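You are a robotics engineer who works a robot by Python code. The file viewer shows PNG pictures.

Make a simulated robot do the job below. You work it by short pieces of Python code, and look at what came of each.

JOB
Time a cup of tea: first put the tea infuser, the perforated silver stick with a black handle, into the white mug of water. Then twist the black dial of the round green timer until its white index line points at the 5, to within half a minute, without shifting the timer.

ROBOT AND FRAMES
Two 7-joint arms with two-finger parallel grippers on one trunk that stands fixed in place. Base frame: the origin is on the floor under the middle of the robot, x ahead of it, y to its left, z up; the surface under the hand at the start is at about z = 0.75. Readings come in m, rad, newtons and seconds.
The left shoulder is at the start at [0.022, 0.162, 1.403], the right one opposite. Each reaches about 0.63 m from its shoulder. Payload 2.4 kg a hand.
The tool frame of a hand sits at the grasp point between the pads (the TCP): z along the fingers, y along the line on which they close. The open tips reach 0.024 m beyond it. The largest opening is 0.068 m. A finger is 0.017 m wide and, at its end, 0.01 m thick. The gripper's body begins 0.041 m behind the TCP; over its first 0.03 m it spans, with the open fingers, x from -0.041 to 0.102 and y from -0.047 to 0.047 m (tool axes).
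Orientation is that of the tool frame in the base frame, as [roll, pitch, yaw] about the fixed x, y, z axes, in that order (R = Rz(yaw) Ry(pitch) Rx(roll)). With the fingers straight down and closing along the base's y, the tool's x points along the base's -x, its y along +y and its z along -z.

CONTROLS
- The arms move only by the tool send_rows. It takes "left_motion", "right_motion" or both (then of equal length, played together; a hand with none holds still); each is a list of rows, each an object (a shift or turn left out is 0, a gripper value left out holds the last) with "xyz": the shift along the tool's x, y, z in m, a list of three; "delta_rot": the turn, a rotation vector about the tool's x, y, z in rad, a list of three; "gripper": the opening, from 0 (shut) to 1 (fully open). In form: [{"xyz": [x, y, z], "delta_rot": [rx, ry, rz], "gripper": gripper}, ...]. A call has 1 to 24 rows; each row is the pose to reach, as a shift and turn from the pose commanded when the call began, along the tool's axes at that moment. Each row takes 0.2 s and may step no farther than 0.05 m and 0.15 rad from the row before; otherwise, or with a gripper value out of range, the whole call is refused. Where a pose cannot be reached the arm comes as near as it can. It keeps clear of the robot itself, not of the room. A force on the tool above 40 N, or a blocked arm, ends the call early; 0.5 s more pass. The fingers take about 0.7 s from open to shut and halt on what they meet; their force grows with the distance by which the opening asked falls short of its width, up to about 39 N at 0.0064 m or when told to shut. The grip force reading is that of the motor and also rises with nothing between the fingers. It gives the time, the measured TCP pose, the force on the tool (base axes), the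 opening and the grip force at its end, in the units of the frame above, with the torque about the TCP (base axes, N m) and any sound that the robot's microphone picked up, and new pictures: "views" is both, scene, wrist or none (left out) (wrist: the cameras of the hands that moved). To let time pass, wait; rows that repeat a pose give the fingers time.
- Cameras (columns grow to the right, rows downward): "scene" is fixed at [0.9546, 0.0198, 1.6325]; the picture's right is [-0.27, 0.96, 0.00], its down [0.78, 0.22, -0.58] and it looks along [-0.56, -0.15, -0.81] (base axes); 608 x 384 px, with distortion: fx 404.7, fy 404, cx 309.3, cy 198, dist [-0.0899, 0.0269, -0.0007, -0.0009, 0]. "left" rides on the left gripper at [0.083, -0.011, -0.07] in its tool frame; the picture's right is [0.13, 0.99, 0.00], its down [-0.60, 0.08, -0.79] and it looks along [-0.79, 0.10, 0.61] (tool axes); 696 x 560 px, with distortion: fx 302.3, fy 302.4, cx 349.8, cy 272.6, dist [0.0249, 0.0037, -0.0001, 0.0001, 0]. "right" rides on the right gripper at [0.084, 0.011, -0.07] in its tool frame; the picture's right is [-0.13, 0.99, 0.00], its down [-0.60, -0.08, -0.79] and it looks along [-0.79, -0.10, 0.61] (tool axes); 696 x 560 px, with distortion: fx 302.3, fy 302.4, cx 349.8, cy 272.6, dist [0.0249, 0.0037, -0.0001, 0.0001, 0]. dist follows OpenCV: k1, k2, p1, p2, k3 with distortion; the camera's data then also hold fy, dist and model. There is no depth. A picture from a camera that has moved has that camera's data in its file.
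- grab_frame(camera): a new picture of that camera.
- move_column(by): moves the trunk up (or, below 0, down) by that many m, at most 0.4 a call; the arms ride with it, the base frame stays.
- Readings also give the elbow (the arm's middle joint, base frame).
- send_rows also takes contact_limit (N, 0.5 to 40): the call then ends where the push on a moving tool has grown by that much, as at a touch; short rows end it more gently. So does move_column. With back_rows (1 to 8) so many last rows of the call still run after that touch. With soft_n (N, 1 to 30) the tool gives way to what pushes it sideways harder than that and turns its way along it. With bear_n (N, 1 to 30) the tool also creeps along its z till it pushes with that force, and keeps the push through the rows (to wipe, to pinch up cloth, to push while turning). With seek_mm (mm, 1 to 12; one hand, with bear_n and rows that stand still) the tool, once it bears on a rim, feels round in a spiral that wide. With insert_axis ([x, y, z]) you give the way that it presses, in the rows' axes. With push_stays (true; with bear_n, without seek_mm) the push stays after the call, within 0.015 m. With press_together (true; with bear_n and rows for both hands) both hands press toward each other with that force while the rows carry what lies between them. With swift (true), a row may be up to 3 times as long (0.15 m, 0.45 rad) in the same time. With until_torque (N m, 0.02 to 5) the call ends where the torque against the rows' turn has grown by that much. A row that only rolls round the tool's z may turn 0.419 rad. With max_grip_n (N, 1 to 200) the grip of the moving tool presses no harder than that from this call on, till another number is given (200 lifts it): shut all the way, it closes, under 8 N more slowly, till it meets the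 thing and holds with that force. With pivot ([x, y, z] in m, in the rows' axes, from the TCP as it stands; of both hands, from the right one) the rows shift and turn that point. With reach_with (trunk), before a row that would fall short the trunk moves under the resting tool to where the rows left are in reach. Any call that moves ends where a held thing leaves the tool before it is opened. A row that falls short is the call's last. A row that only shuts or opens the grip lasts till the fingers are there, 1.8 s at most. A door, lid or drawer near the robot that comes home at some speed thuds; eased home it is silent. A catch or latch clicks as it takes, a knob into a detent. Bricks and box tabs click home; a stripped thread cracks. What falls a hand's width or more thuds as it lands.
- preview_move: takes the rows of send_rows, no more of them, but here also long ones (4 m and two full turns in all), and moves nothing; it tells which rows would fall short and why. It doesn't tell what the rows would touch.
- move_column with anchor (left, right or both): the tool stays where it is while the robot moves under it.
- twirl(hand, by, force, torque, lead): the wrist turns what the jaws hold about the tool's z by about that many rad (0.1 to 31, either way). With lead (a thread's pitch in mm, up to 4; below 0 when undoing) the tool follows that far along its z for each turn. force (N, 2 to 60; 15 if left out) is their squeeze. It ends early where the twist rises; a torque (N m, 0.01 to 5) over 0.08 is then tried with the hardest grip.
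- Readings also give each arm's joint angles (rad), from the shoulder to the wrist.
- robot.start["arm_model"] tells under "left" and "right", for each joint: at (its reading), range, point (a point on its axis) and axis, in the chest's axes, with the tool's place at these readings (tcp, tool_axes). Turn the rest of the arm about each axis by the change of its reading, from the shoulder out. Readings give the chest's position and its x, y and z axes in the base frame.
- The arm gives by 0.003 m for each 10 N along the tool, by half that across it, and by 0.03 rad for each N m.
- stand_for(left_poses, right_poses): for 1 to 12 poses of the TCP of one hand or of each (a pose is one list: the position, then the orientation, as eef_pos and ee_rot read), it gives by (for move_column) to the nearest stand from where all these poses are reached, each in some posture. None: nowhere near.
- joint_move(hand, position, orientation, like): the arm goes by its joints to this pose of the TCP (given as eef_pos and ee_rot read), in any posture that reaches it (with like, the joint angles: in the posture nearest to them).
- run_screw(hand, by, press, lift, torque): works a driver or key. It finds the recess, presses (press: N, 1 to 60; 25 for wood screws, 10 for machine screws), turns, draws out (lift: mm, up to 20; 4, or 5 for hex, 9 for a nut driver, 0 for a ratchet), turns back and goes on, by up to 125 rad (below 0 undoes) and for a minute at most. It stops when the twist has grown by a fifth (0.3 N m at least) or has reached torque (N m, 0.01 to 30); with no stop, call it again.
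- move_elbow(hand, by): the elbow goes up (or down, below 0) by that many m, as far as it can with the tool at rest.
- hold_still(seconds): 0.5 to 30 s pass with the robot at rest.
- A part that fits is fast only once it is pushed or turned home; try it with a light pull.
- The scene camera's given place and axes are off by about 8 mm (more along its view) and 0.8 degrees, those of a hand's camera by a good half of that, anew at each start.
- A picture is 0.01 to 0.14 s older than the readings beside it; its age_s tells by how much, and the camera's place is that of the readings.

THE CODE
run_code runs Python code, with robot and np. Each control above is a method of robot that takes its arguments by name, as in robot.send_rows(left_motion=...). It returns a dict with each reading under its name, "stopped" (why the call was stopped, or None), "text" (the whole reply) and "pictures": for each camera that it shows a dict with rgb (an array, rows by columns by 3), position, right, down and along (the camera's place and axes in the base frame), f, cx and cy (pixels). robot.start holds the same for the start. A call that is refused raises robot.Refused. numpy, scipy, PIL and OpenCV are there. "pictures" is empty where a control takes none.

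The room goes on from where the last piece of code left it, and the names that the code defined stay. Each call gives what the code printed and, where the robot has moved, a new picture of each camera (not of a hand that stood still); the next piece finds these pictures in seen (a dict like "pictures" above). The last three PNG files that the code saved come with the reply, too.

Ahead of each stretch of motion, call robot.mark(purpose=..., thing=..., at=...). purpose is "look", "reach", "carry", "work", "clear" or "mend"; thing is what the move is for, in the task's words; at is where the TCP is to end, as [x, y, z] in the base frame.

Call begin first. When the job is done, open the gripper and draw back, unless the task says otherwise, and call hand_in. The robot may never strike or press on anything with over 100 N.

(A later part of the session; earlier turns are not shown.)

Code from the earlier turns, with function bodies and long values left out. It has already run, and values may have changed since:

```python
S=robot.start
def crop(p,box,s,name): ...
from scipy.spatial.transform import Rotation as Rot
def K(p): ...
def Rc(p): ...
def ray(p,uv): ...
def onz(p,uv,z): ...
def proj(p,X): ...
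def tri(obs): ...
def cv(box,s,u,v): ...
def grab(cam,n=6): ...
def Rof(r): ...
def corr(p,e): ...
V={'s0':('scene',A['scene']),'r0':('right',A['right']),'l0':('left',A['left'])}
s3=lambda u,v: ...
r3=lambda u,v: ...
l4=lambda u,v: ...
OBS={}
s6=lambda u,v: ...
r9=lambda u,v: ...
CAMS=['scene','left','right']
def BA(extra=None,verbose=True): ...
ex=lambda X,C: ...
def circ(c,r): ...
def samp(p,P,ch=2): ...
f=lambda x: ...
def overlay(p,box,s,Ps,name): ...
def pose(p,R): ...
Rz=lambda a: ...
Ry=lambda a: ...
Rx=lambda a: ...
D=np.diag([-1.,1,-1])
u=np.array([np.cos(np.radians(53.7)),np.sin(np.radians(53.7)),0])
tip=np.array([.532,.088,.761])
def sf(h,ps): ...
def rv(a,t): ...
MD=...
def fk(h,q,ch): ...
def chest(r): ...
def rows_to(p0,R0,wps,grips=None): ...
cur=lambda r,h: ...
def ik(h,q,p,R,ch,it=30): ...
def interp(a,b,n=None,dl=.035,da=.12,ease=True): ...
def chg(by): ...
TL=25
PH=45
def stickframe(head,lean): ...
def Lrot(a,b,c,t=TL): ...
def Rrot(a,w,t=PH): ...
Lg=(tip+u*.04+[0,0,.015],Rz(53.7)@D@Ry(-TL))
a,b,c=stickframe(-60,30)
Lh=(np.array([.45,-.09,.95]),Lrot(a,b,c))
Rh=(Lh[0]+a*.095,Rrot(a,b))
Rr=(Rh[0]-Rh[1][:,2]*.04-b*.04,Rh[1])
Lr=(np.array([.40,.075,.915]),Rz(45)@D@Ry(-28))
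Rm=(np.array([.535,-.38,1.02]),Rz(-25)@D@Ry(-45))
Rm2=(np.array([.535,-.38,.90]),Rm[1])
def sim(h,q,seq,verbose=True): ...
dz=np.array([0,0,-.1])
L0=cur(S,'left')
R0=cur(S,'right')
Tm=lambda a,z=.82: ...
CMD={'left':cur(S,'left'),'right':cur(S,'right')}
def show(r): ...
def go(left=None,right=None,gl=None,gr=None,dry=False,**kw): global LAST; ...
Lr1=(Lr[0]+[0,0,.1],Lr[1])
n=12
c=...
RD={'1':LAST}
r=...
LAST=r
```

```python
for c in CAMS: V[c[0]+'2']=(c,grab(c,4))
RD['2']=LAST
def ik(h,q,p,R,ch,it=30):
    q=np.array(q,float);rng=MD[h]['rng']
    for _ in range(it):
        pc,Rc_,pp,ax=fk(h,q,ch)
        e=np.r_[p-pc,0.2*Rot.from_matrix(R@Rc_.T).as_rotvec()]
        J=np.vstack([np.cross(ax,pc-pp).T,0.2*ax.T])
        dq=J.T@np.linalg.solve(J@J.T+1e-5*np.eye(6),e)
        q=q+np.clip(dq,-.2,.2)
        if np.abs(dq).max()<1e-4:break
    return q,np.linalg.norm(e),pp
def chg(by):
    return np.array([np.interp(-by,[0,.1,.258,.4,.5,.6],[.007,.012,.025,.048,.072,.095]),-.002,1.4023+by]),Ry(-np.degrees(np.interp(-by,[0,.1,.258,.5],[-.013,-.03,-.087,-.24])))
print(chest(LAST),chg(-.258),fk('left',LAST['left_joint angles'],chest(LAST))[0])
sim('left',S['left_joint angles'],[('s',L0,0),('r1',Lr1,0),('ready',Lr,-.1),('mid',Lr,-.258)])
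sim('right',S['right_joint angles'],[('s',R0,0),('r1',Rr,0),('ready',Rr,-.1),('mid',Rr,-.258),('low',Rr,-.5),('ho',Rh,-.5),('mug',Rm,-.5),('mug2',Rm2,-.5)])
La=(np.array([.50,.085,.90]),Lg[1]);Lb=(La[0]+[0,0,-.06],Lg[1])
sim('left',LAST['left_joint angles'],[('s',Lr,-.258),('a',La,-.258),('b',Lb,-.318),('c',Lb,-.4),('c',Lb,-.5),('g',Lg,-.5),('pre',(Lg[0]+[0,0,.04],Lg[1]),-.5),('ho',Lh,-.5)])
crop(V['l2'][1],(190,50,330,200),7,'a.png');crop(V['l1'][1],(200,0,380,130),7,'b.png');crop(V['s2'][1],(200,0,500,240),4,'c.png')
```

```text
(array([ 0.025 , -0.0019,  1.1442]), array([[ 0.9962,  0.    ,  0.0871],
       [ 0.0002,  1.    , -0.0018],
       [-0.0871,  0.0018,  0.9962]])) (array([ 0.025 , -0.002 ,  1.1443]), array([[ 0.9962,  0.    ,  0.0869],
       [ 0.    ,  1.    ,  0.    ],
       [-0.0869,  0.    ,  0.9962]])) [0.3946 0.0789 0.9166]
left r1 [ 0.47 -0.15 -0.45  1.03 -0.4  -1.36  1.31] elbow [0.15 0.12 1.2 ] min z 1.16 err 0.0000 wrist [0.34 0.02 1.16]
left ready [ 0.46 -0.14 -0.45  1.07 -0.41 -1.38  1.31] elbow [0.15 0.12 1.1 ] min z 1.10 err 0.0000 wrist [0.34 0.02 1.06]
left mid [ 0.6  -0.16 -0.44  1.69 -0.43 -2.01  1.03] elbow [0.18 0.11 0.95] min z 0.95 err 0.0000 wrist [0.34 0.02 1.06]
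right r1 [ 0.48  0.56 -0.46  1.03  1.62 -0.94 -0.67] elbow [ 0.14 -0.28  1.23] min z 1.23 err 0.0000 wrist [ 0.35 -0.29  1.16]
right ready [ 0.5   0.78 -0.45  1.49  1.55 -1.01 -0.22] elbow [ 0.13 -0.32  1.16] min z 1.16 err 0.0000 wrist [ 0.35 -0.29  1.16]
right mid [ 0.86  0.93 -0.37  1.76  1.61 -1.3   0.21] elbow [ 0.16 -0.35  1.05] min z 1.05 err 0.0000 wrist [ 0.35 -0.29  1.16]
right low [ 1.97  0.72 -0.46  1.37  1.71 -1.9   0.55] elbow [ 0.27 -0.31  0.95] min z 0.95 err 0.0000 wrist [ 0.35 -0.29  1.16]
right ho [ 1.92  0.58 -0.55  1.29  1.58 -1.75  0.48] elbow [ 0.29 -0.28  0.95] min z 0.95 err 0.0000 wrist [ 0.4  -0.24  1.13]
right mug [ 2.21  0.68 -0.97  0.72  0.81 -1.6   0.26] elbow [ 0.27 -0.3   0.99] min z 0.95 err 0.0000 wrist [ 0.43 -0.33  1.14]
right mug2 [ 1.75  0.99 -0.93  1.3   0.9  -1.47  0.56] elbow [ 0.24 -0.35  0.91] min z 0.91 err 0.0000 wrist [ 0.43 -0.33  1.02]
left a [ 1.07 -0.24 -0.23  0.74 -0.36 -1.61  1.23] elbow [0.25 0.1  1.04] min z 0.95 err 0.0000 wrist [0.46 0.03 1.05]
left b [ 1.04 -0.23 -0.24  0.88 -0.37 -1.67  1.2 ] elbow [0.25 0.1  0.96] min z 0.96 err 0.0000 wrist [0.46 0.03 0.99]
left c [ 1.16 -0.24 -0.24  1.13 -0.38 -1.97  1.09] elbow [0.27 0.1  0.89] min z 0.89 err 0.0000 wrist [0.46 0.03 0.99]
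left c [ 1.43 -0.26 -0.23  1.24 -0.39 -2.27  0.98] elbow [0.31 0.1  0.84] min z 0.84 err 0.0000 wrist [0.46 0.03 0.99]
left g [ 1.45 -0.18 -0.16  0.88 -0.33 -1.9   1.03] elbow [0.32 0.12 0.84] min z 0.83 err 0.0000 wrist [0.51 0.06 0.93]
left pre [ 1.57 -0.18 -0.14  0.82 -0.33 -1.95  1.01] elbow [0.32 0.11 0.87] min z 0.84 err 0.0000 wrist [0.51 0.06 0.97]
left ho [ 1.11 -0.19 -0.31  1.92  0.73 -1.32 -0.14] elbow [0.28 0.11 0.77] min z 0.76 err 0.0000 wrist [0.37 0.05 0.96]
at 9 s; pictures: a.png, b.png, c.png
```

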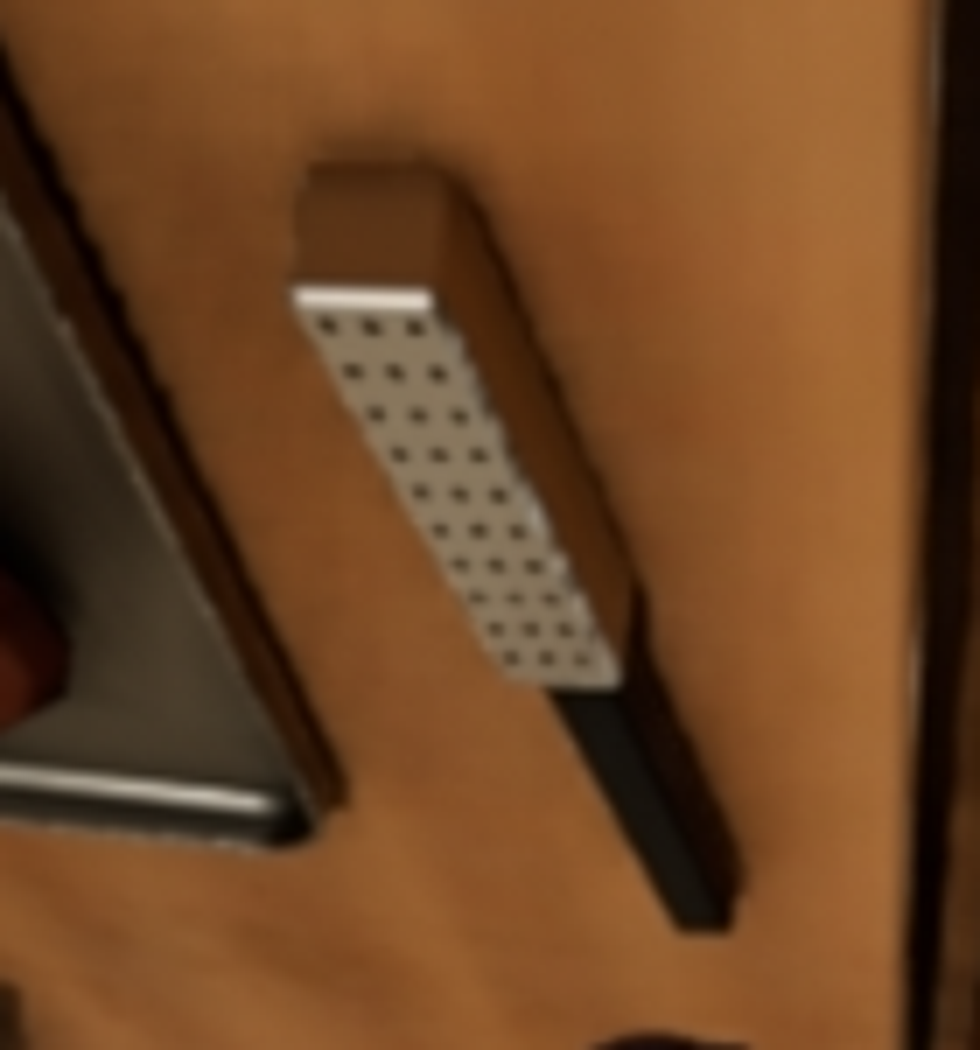

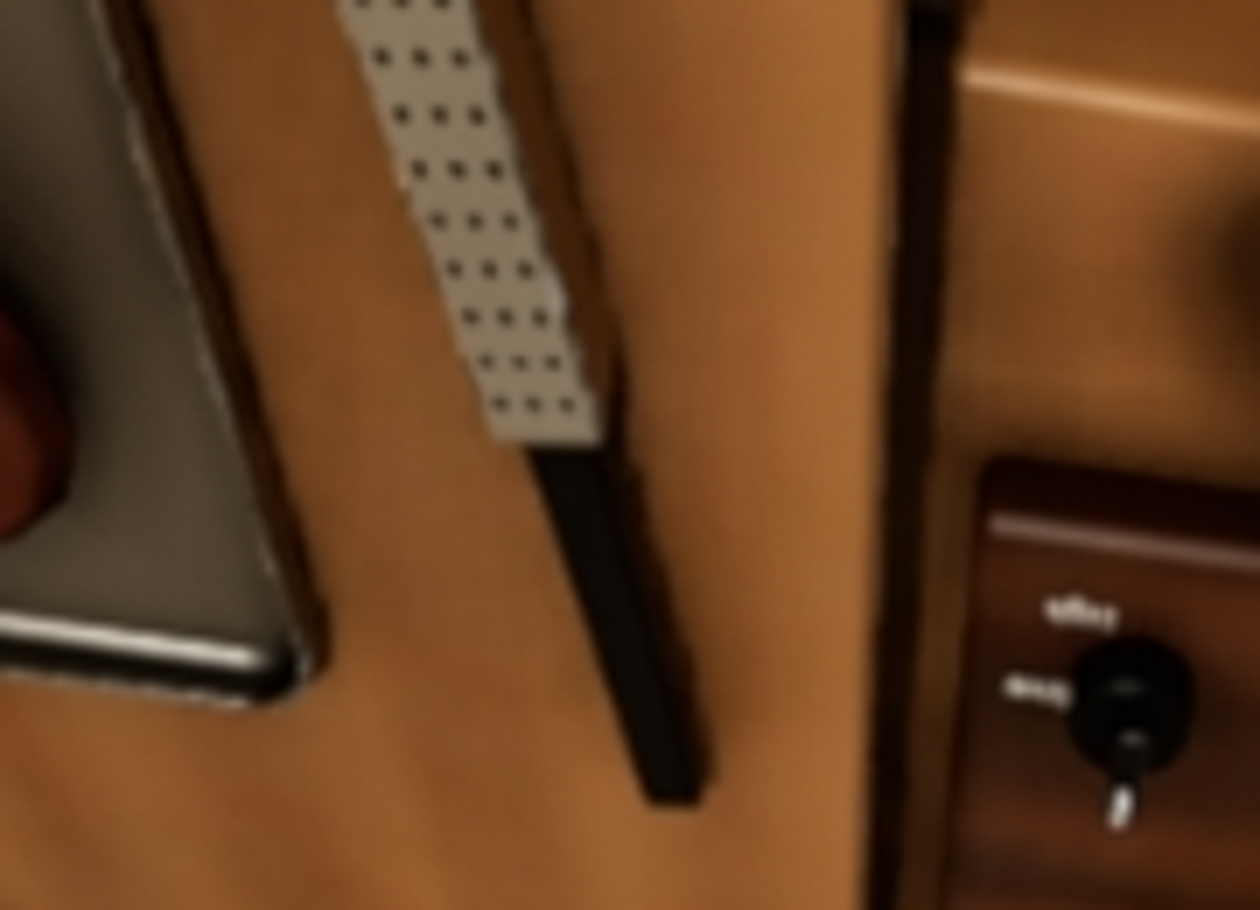

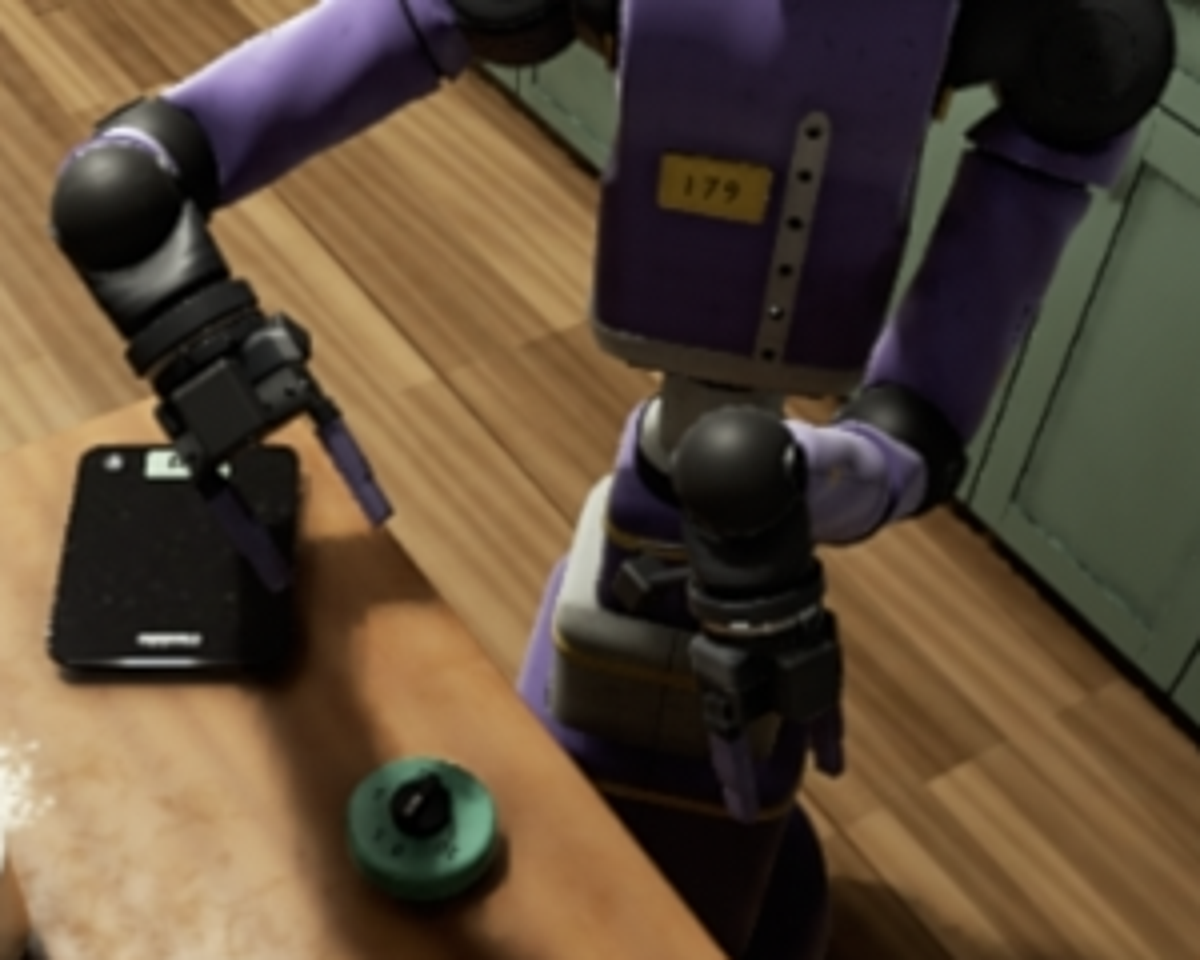

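```python
l2=lambda u,v:cv((190,50),7,u,v); l1=lambda u,v:cv((200,0),7,u,v)
OBS['tipA']['l2']=l2(291,294);OBS['tipB']['l2']=l2(436,299)
OBS['midA'].update(l2=l2(505,684),l1=l1(492,442));OBS['midB'].update(l2=l2(622,688),l1=l1(606,446))
OBS['endA'].update(l2=l2(679,931),l1=l1(648,804));OBS['endB'].update(l2=l2(731,933),l1=l1(701,805))
OBS['h10']={'l2':l2(546,658),'l1':l1(533,404)};OBS['h3']={'l2':l2(418,414),'l1':l1(420,57)}
OBS['low']={'l2':(346,160.3),'l1':l1(1037,689)};del OBS['low']
E,X,C=BA(ex)
print('base',onz(C['l2'],l2(375,162),.752),onz(C['l2'],l2(375,162),.754))
def swivel(h,q,ch,dz):
    q=np.array(q,float);p,R,pp,ax=fk(h,q,ch);z0=pp[3][2];n0=None
    for i in range(400):
        pc,_,pp,ax=fk(h,q,ch);J=np.vstack([np.cross(ax,pc-pp).T,ax.T]);n=np.linalg.svd(J)[2][-1]
        if n0 is None: n*=np.sign(fk(h,q+n*.01,ch)[2][3][2]-pp[3][2])*np.sign(dz)
        else: n*=np.sign(n@n0)
        n0=n;q,e,pp=ik(h,q+n*.02,p,R,ch)
        if abs(pp[3][2]-z0)>=abs(dz):break
    print('swivel',q,pp[3]);return q
for dz_ in(.1,.14):
    q=swivel('left',LAST['left_joint angles'],chest(LAST),dz_)
    sim('left',q,[('s',Lr,-.258),('a',Lr,-.35),('a',Lr,-.42),('b',Lr,-.5),('pre',(Lg[0]+[0,0,.04],Lg[1]),-.5),('g',Lg,-.5),('pre',(Lg[0]+[0,0,.04],Lg[1]),-.5),('ho',Lh,-.5)])
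```

```text
{'scene': array([ 0.004 ,  0.0015,  0.0122, -0.0085,  0.0127,  0.0118]), 'left': array([-0.0029,  0.001 , -0.0124, -0.0006,  0.0018,  0.0072]), 'right': array([-0.0017, -0.002 ,  0.0007,  0.002 ,  0.0025, -0.0136])} 33.74711095553185
tipA [0.5375 0.0842 0.7671] [0.0016 0.0015 0.0022] {'s0': [0.0, 0.2], 'r0': [0.2, -0.4], 'l0': [-0.0, -0.2], 'l2': [-0.2, 0.1]}
tipB [0.524  0.0938 0.767 ] [0.0015 0.0015 0.0022] {'s0': [0.1, -0.2], 'r0': [-0.0, 0.2], 'l0': [0.3, 0.2], 'l2': [-0.0, -0.2]}
midA [0.5815 0.1438 0.7674] [0.0016 0.0016 0.0023] {'s0': [0.1, 0.1], 'r0': [-0.7, -0.3], 'l0': [-1.0, 0.4], 'l2': [0.3, 0.2], 'l1': [0.4, 0.0]}
midB [0.5683 0.1541 0.7671] [0.0015 0.0016 0.0022] {'s0': [0.6, -0.1], 'r0': [-0.2, -0.2], 'l0': [0.1, -0.4], 'l2': [-0.1, 0.2], 'l1': [-0.2, -0.1]}
endA [0.6289 0.2148 0.7631] [0.0017 0.0018 0.0023] {'s0': [0.6, -0.3], 'r0': [-0.7, 0.1], 'l0': [-0.0, 0.2], 'l2': [0.1, -0.1], 'l1': [0.2, 0.1]}
endB [0.6207 0.22   0.7631] [0.0017 0.0018 0.0023] {'s0': [-0.1, -0.0], 'r0': [0.5, -0.1], 'l0': [0.4, 0.5], 'l2': [-0.1, -0.3], 'l1': [-0.4, -0.2]}
n3 [ 0.3868 -0.1575  0.7823] [0.0016 0.0015 0.0022] {'s0': [0.1, 0.2], 'r0': [-0.1, -0.1], 'l0': [0.0, 0.1]}
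n5 [ 0.3654 -0.1355  0.7823] [0.0016 0.0015 0.0022] {'r0': [0.0, 0.1], 'l0': [-0.0, -0.1]}
n1 [ 0.417  -0.1494  0.7822] [0.0017 0.0016 0.0022] {'s0': [0.5, -0.2], 'r0': [-0.2, 0.1]}
n0 [ 0.4251 -0.1357  0.7823] [0.0017 0.0016 0.0022] {'s0': [-0.1, -0.1], 'r0': [0.1, 0.0]}
n10 [ 0.4167 -0.1064  0.7823] [0.0016 0.0014 0.0022] {'s0': [0.1, -0.0], 'r0': [-0.1, 0.0], 'l0': [0.0, -0.0]}
idx [ 0.4046 -0.1306  0.8063] [0.0016 0.0015 0.0023] {'s0': [-0.1, 0.2], 'r0': [0.3, 0.0], 'l0': [-0.2, -0.1]}
ck1 [0.5971 0.0171 0.7664] [0.0018 0.0016 0.0023] {'s0': [-0.3, 0.3], 'r0': [-0.0, -0.2], 'l0': [0.2, -0.2]}
ck2 [0.7284 0.0192 0.7668] [0.0022 0.0019 0.0024] {'s0': [0.3, 0.2], 'l0': [-0.4, -0.2]}
ck2b [0.7124 0.0026 0.7674] [0.0022 0.0019 0.0026] {'s0': [-0.5, -0.1], 'l0': [0.5, 0.0]}
ck3 [ 0.7225 -0.112   0.7649] [0.0024 0.002  0.0026] {'s0': [-0.1, -0.4], 'r0': [0.2, 0.8]}
logo [ 0.2909 -0.3358  0.771 ] [0.0021 0.0022 0.0031] {'s0': [-0.2, -0.1], 'r0': [0.1, -0.0]}
bd1 [ 0.3691 -0.6197  0.7654] [0.0028 0.0036 0.0029] {'s0': [-0.0, -0.2], 'r0': [0.0, 0.0]}
bd2 [ 0.4936 -0.4962  0.7655] [0.0026 0.003  0.0029] {'s0': [0.3, 0.2], 'r0': [-0.2, 0.1]}
bd3 [ 0.5776 -0.8314  0.7656] [0.0035 0.005  0.0031] {'s0': [-0.1, -0.1], 'r0': [0.1, -0.1]}
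sb [0.5659 0.2381 0.7096] [0.0017 0.0021 0.0028] {'s0': [-1.5, 0.4], 'r0': [0.5, -0.0]}
h10 [0.572  0.1436 0.7665] [0.0025 0.002  0.0027] {'l2': [-0.0, -0.0], 'l1': [0.0, 0.0]}
h3 [0.5432 0.1039 0.7663] [0.0022 0.0016 0.0026] {'l2': [-0.1, -0.0], 'l1': [0.1, 0.0]}
base [0.5293 0.0879 0.752 ] [0.5271 0.0868 0.754 ]
swivel [ 1.2032  0.3834 -1.335   1.7347  0.7089 -1.8955  1.9596] [0.2518 0.2283 1.0476]
left a [ 1.42  0.35 -1.17  1.83  0.88 -2.15  1.95] elbow [0.28 0.22 0.99] min z 0.99 err 0.0000 wrist [0.34 0.02 1.06]
left a [ 1.6   0.29 -1.04  1.83  1.02 -2.34  1.96] elbow [0.3  0.21 0.95] min z 0.95 err 0.0000 wrist [0.34 0.02 1.06]
left b [ 1.83  0.2  -0.89  1.74  1.15 -2.53  1.96] elbow [0.33 0.19 0.92] min z 0.92 err 0.0000 wrist [0.34 0.02 1.06]
left pre [ 1.81  0.13 -1.15  0.82  0.82 -1.84  1.44] elbow [0.33 0.17 0.91] min z 0.91 err 0.0000 wrist [0.51 0.06 0.97]
left g [ 1.71  0.16 -1.17  0.88  0.8  -1.79  1.5 ] elbow [0.33 0.18 0.89] min z 0.89 err 0.0000 wrist [0.51 0.06 0.93]
left pre [ 1.81  0.13 -1.15  0.82  0.82 -1.84  1.44] elbow [0.33 0.17 0.91] min z 0.89 err 0.0000 wrist [0.51 0.06 0.97]
left ho [ 1.7   0.48 -1.16  1.92  0.89 -0.58  0.66] elbow [0.31 0.25 0.88] min z 0.87 err 0.0000 wrist [0.37 0.05 0.96]
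swivel [ 1.42    0.4038 -1.6048  1.7348  0.9156 -1.7385  2.1126] [0.2647 0.2323 1.0886]
left a [ 1.64  0.41 -1.44  1.83  1.11 -1.96  2.09] elbow [0.29 0.23 1.04] min z 1.04 err 0.0000 wrist [0.34 0.02 1.06]
left a [ 1.82  0.38 -1.3   1.83  1.27 -2.12  2.08] elbow [0.3  0.23 1.  ] min z 1.00 err 0.0000 wrist [0.34 0.02 1.06]
left b [ 2.04  0.33 -1.16  1.74  1.43 -2.29  2.06] elbow [0.31 0.22 0.96] min z 0.96 err 0.0000 wrist [0.34 0.02 1.06]
left pre [ 1.9   0.16 -1.4   0.82  1.06 -1.76  1.51] elbow [0.33 0.18 0.92] min z 0.92 err 0.0000 wrist [0.51 0.06 0.97]
left g [ 1.81  0.19 -1.42  0.88  1.03 -1.7   1.56] elbow [0.33 0.18 0.9 ] min z 0.90 err 0.0000 wrist [0.51 0.06 0.93]
left pre [ 1.9   0.16 -1.4   0.82  1.06 -1.76  1.51] elbow [0.33 0.18 0.92] min z 0.90 err 0.0000 wrist [0.51 0.06 0.97]
left ho [ 1.88  0.53 -1.39  1.92  0.78 -0.45  0.91] elbow [0.31 0.26 0.92] min z 0.91 err 0.0000 wrist [0.37 0.05 0.96]
at 9 s; pictures: none, as the robot has not moved
```

```python
tip=np.array([.531,.089,.759])
Lg=(tip+u*.04+[0,0,.017],Rz(53.8)@D@Ry(-TL))
La=(np.array([.485,.075,.865]),Lg[1])
for dz_ in(.13,.17):
    q=swivel('left',LAST['left_joint angles'],chest(LAST),dz_)
    sim('left',q,[('s',Lr,-.258),('a',La,-.258),('a',La,-.42),('b',La,-.5),('pre',(Lg[0]+[0,0,.04],Lg[1]),-.5),('g',Lg,-.5),('pre',(Lg[0]+[0,0,.04],Lg[1]),-.5),('ho',Lh,-.5)])
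```

```text
swivel [ 1.3623  0.4037 -1.5332  1.7347  0.8643 -1.7828  2.0761] [0.2617 0.2323 1.0776]
left a [ 1.33  0.04 -1.52  0.77  0.87 -1.43  1.76] elbow [0.27 0.15 1.07] min z 1.07 err 0.0000 wrist [0.44 0.02 1.02]
left a [ 1.72  0.22 -1.34  1.25  1.03 -1.91  1.84] elbow [0.31 0.19 0.98] min z 0.98 err 0.0000 wrist [0.44 0.02 1.02]
left b [ 1.93  0.21 -1.24  1.27  1.13 -2.1   1.82] elbow [0.32 0.19 0.94] min z 0.94 err 0.0000 wrist [0.44 0.02 1.02]
left pre [ 1.87  0.17 -1.34  0.83  1.   -1.79  1.5 ] elbow [0.33 0.18 0.92] min z 0.92 err 0.0000 wrist [0.51 0.06 0.97]
left g [ 1.78  0.19 -1.36  0.89  0.98 -1.73  1.56] elbow [0.33 0.18 0.9 ] min z 0.90 err 0.0000 wrist [0.51 0.06 0.93]
left pre [ 1.87  0.17 -1.34  0.83  1.   -1.79  1.5 ] elbow [0.33 0.18 0.92] min z 0.90 err 0.0000 wrist [0.51 0.06 0.97]
left ho [ 1.84  0.53 -1.33  1.92  0.81 -0.48  0.84] elbow [0.31 0.26 0.91] min z 0.90 err 0.0000 wrist [0.37 0.05 0.96]
swivel [ 1.5748  0.3851 -1.7976  1.7348  1.0454 -1.61    2.199 ] [0.271  0.2286 1.1187]
left a [ 1.42  0.03 -1.77  0.77  1.11 -1.35  1.82] elbow [0.27 0.14 1.08] min z 1.08 err 0.0000 wrist [0.44 0.02 1.02]
left a [ 1.87  0.24 -1.6   1.26  1.26 -1.76  1.91] elbow [0.31 0.19 1.01] min z 1.01 err 0.0000 wrist [0.44 0.02 1.02]
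left b [ 2.08  0.24 -1.5   1.27  1.36 -1.94  1.88] elbow [0.32 0.19 0.96] min z 0.96 err 0.0000 wrist [0.44 0.02 1.02]
left pre [ 1.97  0.18 -1.59  0.83  1.24 -1.69  1.55] elbow [0.32 0.18 0.94] min z 0.94 err 0.0000 wrist [0.51 0.06 0.97]
left g [ 1.89  0.2  -1.61  0.89  1.21 -1.63  1.61] elbow [0.33 0.18 0.92] min z 0.92 err 0.0000 wrist [0.51 0.06 0.93]
left pre [ 1.97  0.18 -1.59  0.83  1.24 -1.69  1.55] elbow [0.32 0.18 0.94] min z 0.92 err 0.0000 wrist [0.51 0.06 0.97]
left ho [ 2.01  0.55 -1.54  1.92  0.65 -0.37  1.13] elbow [0.3  0.26 0.94] min z 0.94 err 0.0000 wrist [0.37 0.05 0.96]
at 9 s; pictures: none, as the robot has not moved
```

```python
robot.mark(purpose='reach',thing='tea infuser',at=Lg[0].tolist())
r=robot.move_elbow(hand='left',by=0.18);show(r);LAST=r
CMD={h:cur(r,h) for h in('left','right')}
if r['stopped'] is None and r['left_elbow'][2]>1.08 and r['left_elbow'][1]>.15:
    r=go(left=interp(CMD['left'],La,5))
```

```text
stopped: None t 9.0
left eef_pos=[0.3983, 0.077, 0.9142] ee_rot=[-3.138, 0.488, -2.359] wrist_force=[-0.6, 0.5, -0.9] ft_torque=[-0.01, 0.01, 0.0] finger_gap=0.0489 finger_force=0.0 joint angles=[0.571, -0.157, -0.431, 1.733, -0.436, -2.025, 1.005] elbow=[0.1701, 0.1158, 0.9448]
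right eef_pos=[0.4219, -0.1771, 1.0593] ee_rot=[2.455, 0.661, -3.079] wrist_force=[-0.6, 0.2, 1.5] ft_torque=[0.02, 0.02, -0.01] finger_gap=0.049 finger_force=0.0 joint angles=[0.859, 0.944, -0.374, 1.796, 1.613, -1.297, 0.229] elbow=[0.162, -0.3502, 1.0542]
{'left hand out of reach, approached as far as the arm can': 'row 1', 'trunk travel left (down, up)': [-0.357, 0.493], 'chest position': [0.0249, -0.0018, 1.1443], 'chest axes': [[0.9962, 0.0002, -0.0871], [0.0, 1.0, 0.0018], [0.0871, -0.0018, 0.9962]]}
at 9 s; pictures: scene
```

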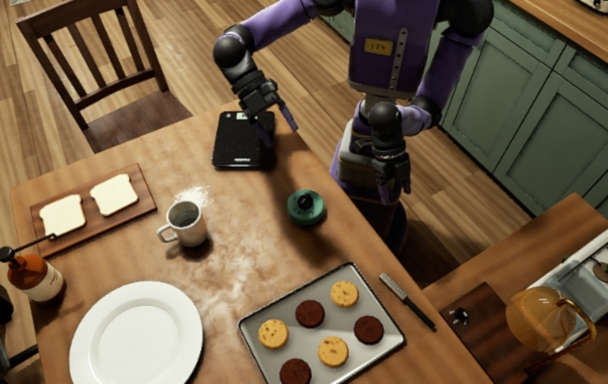

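```python
q0=np.array(LAST['left_joint angles']);ch=chest(LAST)
La=(np.array([.485,.075,.87]),Lg[1])
q1,e,pp=ik('left',[1.44,0.0,-1.87,.77,1.2,-1.31,1.84],*La,ch);print(q1,e,pp[3])
for t in np.linspace(0,1,9):
    p,R,pp,_=fk('left',q0+(q1-q0)*t,ch);print(p,p+R@[.1,-.011,-.06],pp[3])
sim('left',q1,[('a',La,-.258),('b',La,-.5),('pre',(Lg[0]+[0,0,.04],Lg[1]),-.5),('g',Lg,-.5),('pre',(Lg[0]+[0,0,.04],Lg[1]),-.5),('ho',Lh,-.5)])
```

```text
[ 1.4721  0.0317 -1.8627  0.788   1.2034 -1.3209  1.8403] 3.41353633655612e-06 [0.2754 0.145  1.0921]
[0.3946 0.0788 0.9162] [ 0.3197 -0.0111  0.9222] [0.1716 0.1144 0.947 ]
[0.4123 0.0262 0.9192] [ 0.3218 -0.048   0.9238] [0.1912 0.1159 0.9612]
[ 0.4177 -0.0144  0.9128] [ 0.3178 -0.0753  0.9181] [0.2089 0.1179 0.9768]
[ 0.4178 -0.0381  0.8984] [ 0.3135 -0.0907  0.9067] [0.2246 0.1205 0.9936]
[ 0.4188 -0.043   0.8801] [ 0.3142 -0.0944  0.8925] [0.2385 0.1238 1.0114]
[ 0.4248 -0.0303  0.8635] [ 0.3241 -0.088   0.8793] [0.2505 0.1278 1.0302]
[ 0.438  -0.0036  0.8538] [ 0.3456 -0.0736  0.8706] [0.2607 0.1327 1.05  ]
[0.4585 0.0328 0.8551] [ 0.3796 -0.0525  0.8702] [0.269  0.1384 1.0706]
[0.485 0.075 0.87 ] [ 0.4254 -0.0251  0.8821] [0.2754 0.145  1.0921]
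left b [ 2.16  0.24 -1.6   1.26  1.46 -1.88  1.88] elbow [0.31 0.19 0.98] min z 0.98 err 0.0000 wrist [0.44 0.02 1.02]
left pre [ 2.01  0.17 -1.69  0.83  1.34 -1.65  1.56] elbow [0.32 0.18 0.94] min z 0.94 err 0.0000 wrist [0.51 0.06 0.97]
left g [ 1.93  0.2  -1.71  0.89  1.3  -1.58  1.62] elbow [0.33 0.18 0.92] min z 0.92 err 0.0000 wrist [0.51 0.06 0.93]
left pre [ 2.01  0.17 -1.69  0.83  1.34 -1.65  1.56] elbow [0.32 0.18 0.94] min z 0.93 err 0.0000 wrist [0.51 0.06 0.97]
left ho [ 2.07  0.55 -1.61  1.92  0.57 -0.34  1.26] elbow [0.3  0.26 0.95] min z 0.95 err 0.0000 wrist [0.37 0.05 0.96]
at 9 s; pictures: none, as the robot has not moved
```

```python
La=(np.array([.485,.075,.865]),Lg[1])
q=sim('left',q0,[('s',Lr,-.258),('a',La,-.258)])
q=swivel('left',q,ch,.09)
sim('left',q,[('a',La,-.258),('b',La,-.5),('g',Lg,-.5)])
go(left=interp(CMD['left'],La,5),dry=True)
```

```text
left a [ 0.97 -0.25 -0.26  0.77 -0.37 -1.56  1.28] elbow [0.24 0.1  1.02] min z 0.95 err 0.0000 wrist [0.44 0.02 1.02]
swivel [ 1.568  -0.0279 -2.1797  0.7697  1.4991 -1.1829  1.8663] [0.2772 0.1343 1.1074]
left b [ 2.35  0.2  -1.94  1.27  1.73 -1.66  1.89] elbow [0.3  0.19 1.01] min z 1.01 err 0.0000 wrist [0.44 0.02 1.02]
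left g [ 2.07  0.16 -2.04  0.89  1.6  -1.43  1.64] elbow [0.32 0.18 0.95] min z 0.95 err 0.0000 wrist [0.51 0.06 0.93]
preview: every row is in reach
at 9 s; pictures: scene
```

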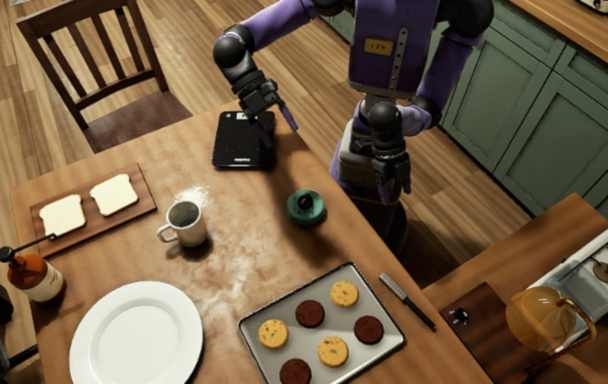

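```python
r=go(left=interp(CMD['left'],La,5))
r=robot.move_elbow(hand='left',by=0.075);show(r);LAST=r
```

```text
preview: every row is in reach
stopped: None t 10.5
left eef_pos=[0.4869, 0.0745, 0.8659] ee_rot=[3.134, 0.434, -2.198] wrist_force=[-0.2, -0.8, -0.1] ft_torque=[0.0, 0.01, 0.0] finger_gap=0.0489 finger_force=0.1 joint angles=[0.953, -0.253, -0.25, 0.81, -0.387, -1.583, 1.272] elbow=[0.2309, 0.0939, 1.0128]
right eef_pos=[0.4219, -0.1771, 1.0591] ee_rot=[2.455, 0.661, -3.079] wrist_force=[-0.8, 0.3, -0.1] ft_torque=[-0.01, 0.01, 0.01] finger_gap=0.049 finger_force=0.0 joint angles=[0.855, 0.946, -0.372, 1.801, 1.614, -1.295, 0.23] elbow=[0.161, -0.3533, 1.0574]
{"left joints allow a turn about the tool's z of": [4.712, -1.745], 'trunk travel left (down, up)': [-0.357, 0.493], 'chest position': [0.0264, -0.0015, 1.1445], 'chest axes': [[0.9961, 0.0002, -0.0877], [0.0, 1.0, 0.0019], [0.0877, -0.0019, 0.9961]]}
left err [ 0.0019 -0.0005  0.0009] [0.0022 0.0069 0.0078]
stopped: None t 12.4
left eef_pos=[0.4883, 0.0736, 0.8653] ee_rot=[-3.141, 0.439, -2.195] wrist_force=[-0.3, 0.7, 0.7] ft_torque=[0.0, -0.02, 0.02] finger_gap=0.0489 finger_force=0.1 joint angles=[1.442, 0.056, -1.791, 0.827, 1.124, -1.354, 1.861] elbow=[0.2712, 0.149, 1.0863]
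right eef_pos=[0.4221, -0.1771, 1.059] ee_rot=[2.455, 0.661, -3.079] wrist_force=[-0.1, 0.0, 0.4] ft_torque=[-0.01, 0.0, 0.03] finger_gap=0.049 finger_force=0.0 joint angles=[0.859, 0.948, -0.372, 1.799, 1.616, -1.297, 0.232] elbow=[0.1599, -0.3518, 1.0518]
{'trunk travel left (down, up)': [-0.357, 0.493], 'chest position': [0.0273, -0.0022, 1.1449], 'chest axes': [[0.9961, 0.0002, -0.0884], [0.0, 1.0, 0.0017], [0.0884, -0.0017, 0.9961]]}
at 12 s; pictures: scene, left
```

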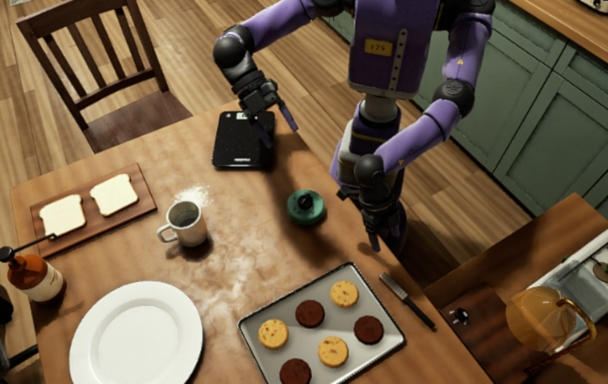

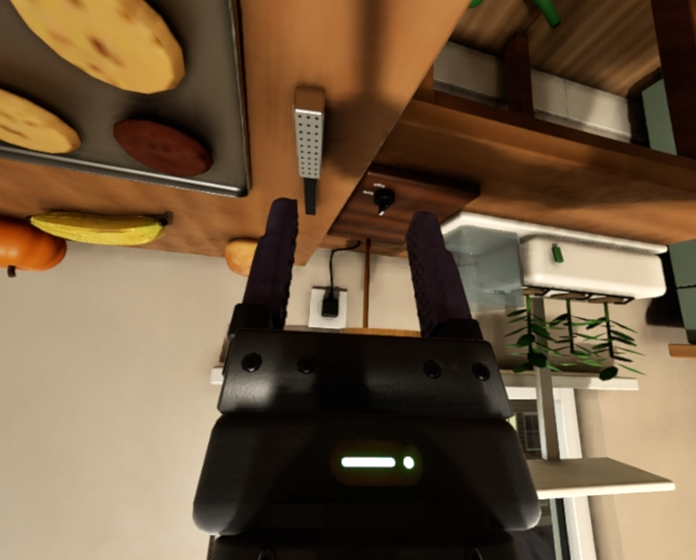

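```python
r=robot.move_column(by=-0.225,anchor='both');show(r);LAST=r
for c in CAMS: V[c[0]+'3']=(c,grab(c,4))
RD['3']=LAST
crop(V['l3'][1],(250,70,450,240),6,'a.png')
```

```text
stopped: None t 16.3
left eef_pos=[0.4857, 0.075, 0.8673] ee_rot=[-3.141, 0.437, -2.197] wrist_force=[-0.4, 0.2, -0.6] ft_torque=[-0.01, 0.01, 0.0] finger_gap=0.0489 finger_force=0.2 joint angles=[2.122, 0.25, -1.587, 1.285, 1.417, -1.868, 1.904] elbow=[0.3065, 0.1958, 0.9857]
right eef_pos=[0.4222, -0.1753, 1.0595] ee_rot=[2.455, 0.661, -3.079] wrist_force=[-0.3, -0.7, -0.2] ft_torque=[-0.02, -0.01, 0.0] finger_gap=0.049 finger_force=0.1 joint angles=[1.944, 0.74, -0.454, 1.426, 1.716, -1.869, 0.555] elbow=[0.26, -0.3151, 0.9625]
{'trunk travel left (down, up)': [-0.132, 0.718], 'chest position': [0.0672, -0.0011, 0.9164], 'chest axes': [[0.9676, 0.0003, -0.2524], [0.0, 1.0, 0.0013], [0.2524, -0.0012, 0.9676]]}
at 16 s; pictures: scene, a.png
```

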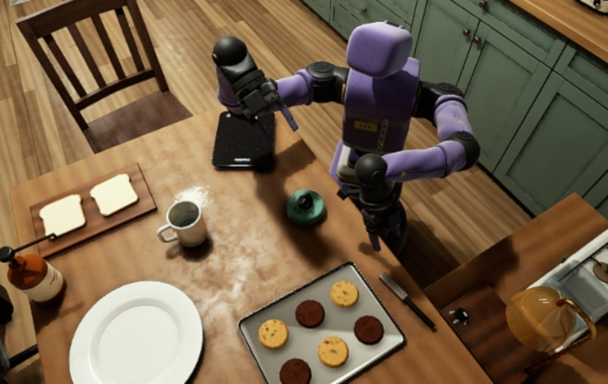

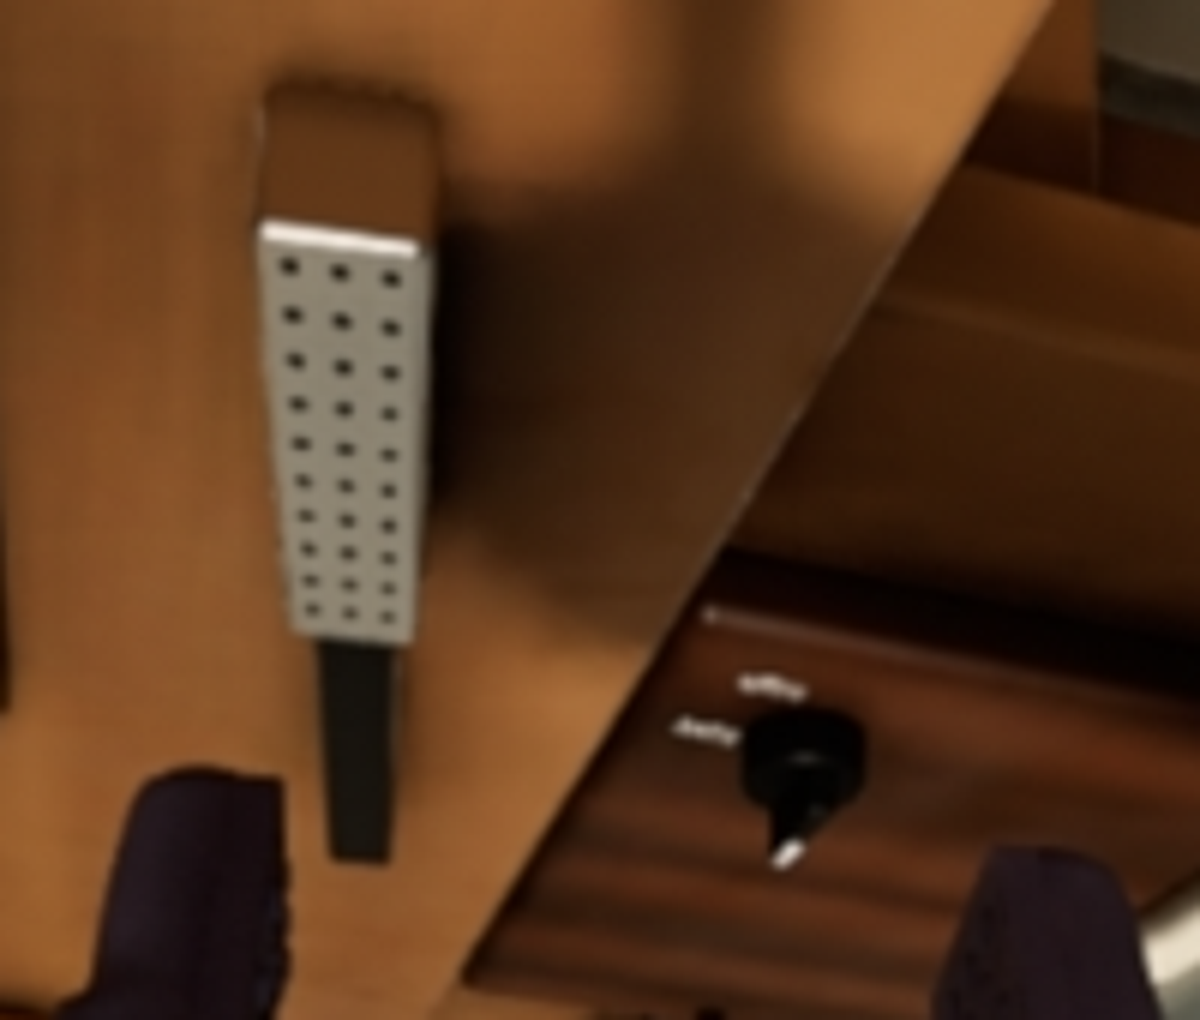

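```python
l3=lambda u,v:cv((250,70),6,u,v)
for k,uv in dict(tipA=(258,229),tipB=(432,248),midA=(293,634),midB=(411,644),endA=(332,861),endB=(388,865),h10=(351,613),h3=(343,367)).items(): OBS[k]['l3']=l3(*uv)
OBS['h1']={'l2':l2(372,327),'l3':l3(340,272)}
OBS['low']={'l3':l3(705,731),'l1':l1(1037,689)};OBS['high']={'l3':l3(772,687),'l1':l1(1081,612)};OBS['kn']={'l3':l3(787,854),'l1':l1(1121,806)}
RD['0']=S
FT=[('l0','left',l4(1094,790),l4(1748,854)),('l3','left',l3(281,778),l3(992,848)),('r0','right',r3(690,641),r3(1236,591))]
def ex2(X,C):
    r=ex(X,C)
    for v,h,ua,ub in FT:
        rd=RD[v[1:]];p,R=cur(rd,h);g=rd[h+'_finger_gap']/2
        d=proj(C[v],[p+R@[.006,-g,.024],p+R@[.006,g,.024]])-[ua,ub]
        r+=[d[:,0].mean()/1.,d[:,1].mean()/3.,(d[0,1]-d[1,1])/1.,(d[0,0]-d[1,0])/3.]
    return r
E,X,C=BA(ex2)
for v,h,ua,ub in FT:
    rd=RD[v[1:]];p,R=cur(rd,h);g=rd[h+'_finger_gap']/2
    print(proj(C[v],[p+R@[.006,-g,.024],p+R@[.006,g,.024]])-[ua,ub])
print('base',[onz(C['l3'],l3(350,95),z) for z in(.75,.752,.754)])
```

```text
{'scene': array([ 0.0037,  0.0005,  0.0112, -0.0116,  0.0133,  0.0054]), 'left': array([-0.003 ,  0.0013, -0.0112, -0.003 ,  0.0053,  0.0044]), 'right': array([-0.0041, -0.0007,  0.0038,  0.0022,  0.0114, -0.0131])} 51.780643846694936
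tipA [0.5386 0.0861 0.7683] [0.0008 0.001  0.0012] {'s0': [0.1, 0.2], 'r0': [0.4, -0.3], 'l0': [0.0, -0.1], 'l2': [-0.3, 0.8], 'l3': [0.0, -0.5]}
tipB [0.525  0.0956 0.7681] [0.0008 0.001  0.0012] {'s0': [0.1, -0.3], 'r0': [0.1, 0.1], 'l0': [0.4, 0.1], 'l2': [-0.1, 0.2], 'l3': [-0.0, -0.3]}
midA [0.5819 0.1458 0.7687] [0.0009 0.0012 0.0012] {'s0': [0.1, -0.0], 'r0': [-0.7, -0.5], 'l0': [-0.9, 0.4], 'l2': [0.4, 0.4], 'l1': [0.7, -0.0], 'l3': [-0.4, -0.1]}
midB [0.5693 0.1562 0.7679] [0.0008 0.0011 0.0012] {'s0': [0.6, 0.1], 'r0': [-0.4, -0.3], 'l0': [0.1, -0.4], 'l2': [-0.2, 0.2], 'l1': [-0.2, -0.1], 'l3': [0.1, 0.2]}
endA [0.6293 0.217  0.7645] [0.0009 0.0014 0.0012] {'s0': [0.5, -0.3], 'r0': [-1.0, 0.0], 'l0': [0.0, 0.2], 'l2': [0.0, 0.1], 'l1': [0.3, 0.1], 'l3': [-0.0, -0.1]}
endB [0.6209 0.2222 0.7646] [0.0009 0.0014 0.0012] {'s0': [-0.2, -0.2], 'r0': [0.4, -0.3], 'l0': [0.5, 0.5], 'l2': [-0.0, -0.1], 'l1': [-0.1, -0.1], 'l3': [-0.3, -0.1]}
n3 [ 0.3897 -0.1566  0.782 ] [0.001  0.0008 0.0014] {'s0': [-0.0, 0.3], 'r0': [0.1, -0.0], 'l0': [-0.1, -0.1]}
n5 [ 0.3682 -0.1347  0.782 ] [0.001  0.0008 0.0014] {'r0': [0.2, 0.2], 'l0': [-0.2, -0.2]}
n1 [ 0.4196 -0.1484  0.782 ] [0.0011 0.0009 0.0014] {'s0': [0.3, -0.2], 'r0': [-0.1, 0.1]}
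n0 [ 0.4277 -0.1347  0.782 ] [0.0011 0.0009 0.0014] {'s0': [-0.2, 0.0], 'r0': [0.1, -0.0]}
n10 [ 0.4193 -0.1053  0.782 ] [0.001  0.0008 0.0014] {'s0': [-0.0, 0.2], 'r0': [0.1, 0.1], 'l0': [-0.1, -0.2]}
idx [ 0.4074 -0.1296  0.8061] [0.0011 0.0008 0.0016] {'s0': [-0.1, 0.4], 'r0': [0.5, 0.1], 'l0': [-0.4, -0.2]}
ck1 [0.5987 0.0193 0.7673] [0.0012 0.0011 0.0015] {'s0': [-0.4, 0.3], 'r0': [0.0, -0.1], 'l0': [0.2, -0.3]}
ck2 [0.7299 0.022  0.7678] [0.0014 0.0014 0.0016] {'s0': [0.3, 0.2], 'l0': [-0.4, -0.3]}
ck2b [0.714  0.0053 0.7686] [0.0014 0.0014 0.0019] {'s0': [-0.4, -0.1], 'l0': [0.5, 0.0]}
ck3 [ 0.7246 -0.1091  0.7656] [0.0017 0.0013 0.0018] {'s0': [-0.0, -0.5], 'r0': [0.2, 1.0]}
logo [ 0.2947 -0.3353  0.7702] [0.0013 0.0013 0.0026] {'s0': [-0.3, -0.1], 'r0': [0.1, -0.0]}
bd1 [ 0.3745 -0.6178  0.7633] [0.0019 0.0024 0.0023] {'s0': [0.0, -0.1], 'r0': [0.0, 0.0]}
bd2 [ 0.4981 -0.4943  0.7636] [0.0019 0.0018 0.0023] {'s0': [0.3, 0.4], 'r0': [-0.2, 0.0]}
bd3 [ 0.5838 -0.8273  0.7632] [0.0025 0.0033 0.0024] {'s0': [0.1, 0.0], 'r0': [-0.1, 0.1]}
sb [0.5663 0.2406 0.7112] [0.0011 0.0018 0.0019] {'s0': [-1.4, 0.4], 'r0': [0.5, -0.0]}
h10 [0.5712 0.1446 0.7689] [0.0011 0.0013 0.0014] {'l2': [0.0, 0.4], 'l1': [0.3, -0.3], 'l3': [-0.2, -0.1]}
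h3 [0.5428 0.1051 0.7687] [0.0009 0.0011 0.0013] {'l2': [-0.1, 0.6], 'l1': [0.3, -0.2], 'l3': [-0.1, -0.3]}
h1 [0.5347 0.0939 0.7685] [0.0011 0.0012 0.0014] {'l2': [-0.0, 0.5], 'l3': [0.0, -0.4]}
low [0.5847 0.2771 0.7191] [0.0015 0.0025 0.002 ] {'l3': [-0.1, 0.0], 'l1': [0.1, -0.1]}
high [0.565  0.2662 0.7191] [0.0013 0.0023 0.0019] {'l3': [0.0, -0.0], 'l1': [-0.0, 0.0]}
kn [0.5715 0.2904 0.7427] [0.0014 0.0025 0.0018] {'l3': [-0.0, 0.0], 'l1': [0.1, -0.0]}
[[ 2.2918  2.2774]
 [-3.2647  1.9056]]
[[ 4.0491  3.8237]
 [-1.3285  3.4682]]
[[ 0.3192 -1.3248]
 [-2.6396 -0.4571]]
base [array([0.5341, 0.0923, 0.75  ]), array([0.5327, 0.0907, 0.752 ]), array([0.5313, 0.0891, 0.754 ])]
at 16 s; pictures: none, as the robot has not moved
```

```python
from scipy.interpolate import CubicSpline
def bez(ps,Ra,Rb,n,rend=1.0,rstart=0.0):
    ps=np.array(ps);w=Rot.from_matrix(Rb@Ra.T).as_rotvec();out=[]
    for t in np.arange(1,n+1)/n:
        t=.5*t+.5*(3*t*t-2*t**3);P=ps.copy()
        while len(P)>1:P=P[:-1]*(1-t)+P[1:]*t
        out.append((P[0],Rot.from_rotvec(w*np.clip((t-rstart)/(rend-rstart),0,1)).as_matrix()@Ra))
    return out
HD=54.1;u=Rz(HD)[:,0];tip=np.array([.5318,.0908,.7603])
Lg=(np.r_[(tip+u*.047)[:2],.7795],Rz(HD)@D@Ry(-TL))
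CMD={h:cur(LAST,h) for h in('left','right')}
pre=Lg[0]+[0,0,.02]
robot.mark(purpose='reach',thing='tea infuser',at=Lg[0].tolist())
r=go(left=bez([CMD['left'][0],pre+[0,0,.04]-u*.015,pre],CMD['left'][1],Lg[1],6),gl=[.6]*6)
p=corr(grab('left',3),E['left'])
overlay(p,(200,80,500,330),4,[np.array([X[k] for k in('tipA','tipB','midA','midB','endA','endB','h1','h3','h10')])],'a.png')
```

```text
preview: every row is in reach
stopped: None t 18.5
left eef_pos=[0.5581, 0.1288, 0.797] ee_rot=[3.14, 0.437, -2.197] wrist_force=[-0.1, -0.1, -0.5] ft_torque=[0.01, 0.01, -0.02] finger_gap=0.0411 finger_force=0.0 joint angles=[1.955, 0.197, -1.705, 0.843, 1.304, -1.581, 1.58] elbow=[0.3162, 0.1819, 0.9428]
right eef_pos=[0.4214, -0.1758, 1.0587] ee_rot=[2.455, 0.661, -3.079] wrist_force=[-0.3, -0.2, 0.4] ft_torque=[-0.02, 0.01, 0.01] finger_gap=0.049 finger_force=0.1 joint angles=[1.927, 0.745, -0.45, 1.438, 1.717, -1.862, 0.553] elbow=[0.2595, -0.3164, 0.9578]
{"left joints allow a turn about the tool's z of": [4.538, -1.396], 'trunk travel left (down, up)': [-0.132, 0.718], 'chest position': [0.0671, -0.0009, 0.9199], 'chest axes': [[0.9682, 0.0003, -0.2501], [0.0, 1.0, 0.0011], [0.2501, -0.0011, 0.9682]]}
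left err [-0.0013 -0.0001 -0.0025] [0.0014 0.0008 0.001 ]
at 18 s; pictures: scene, left, a.png
```

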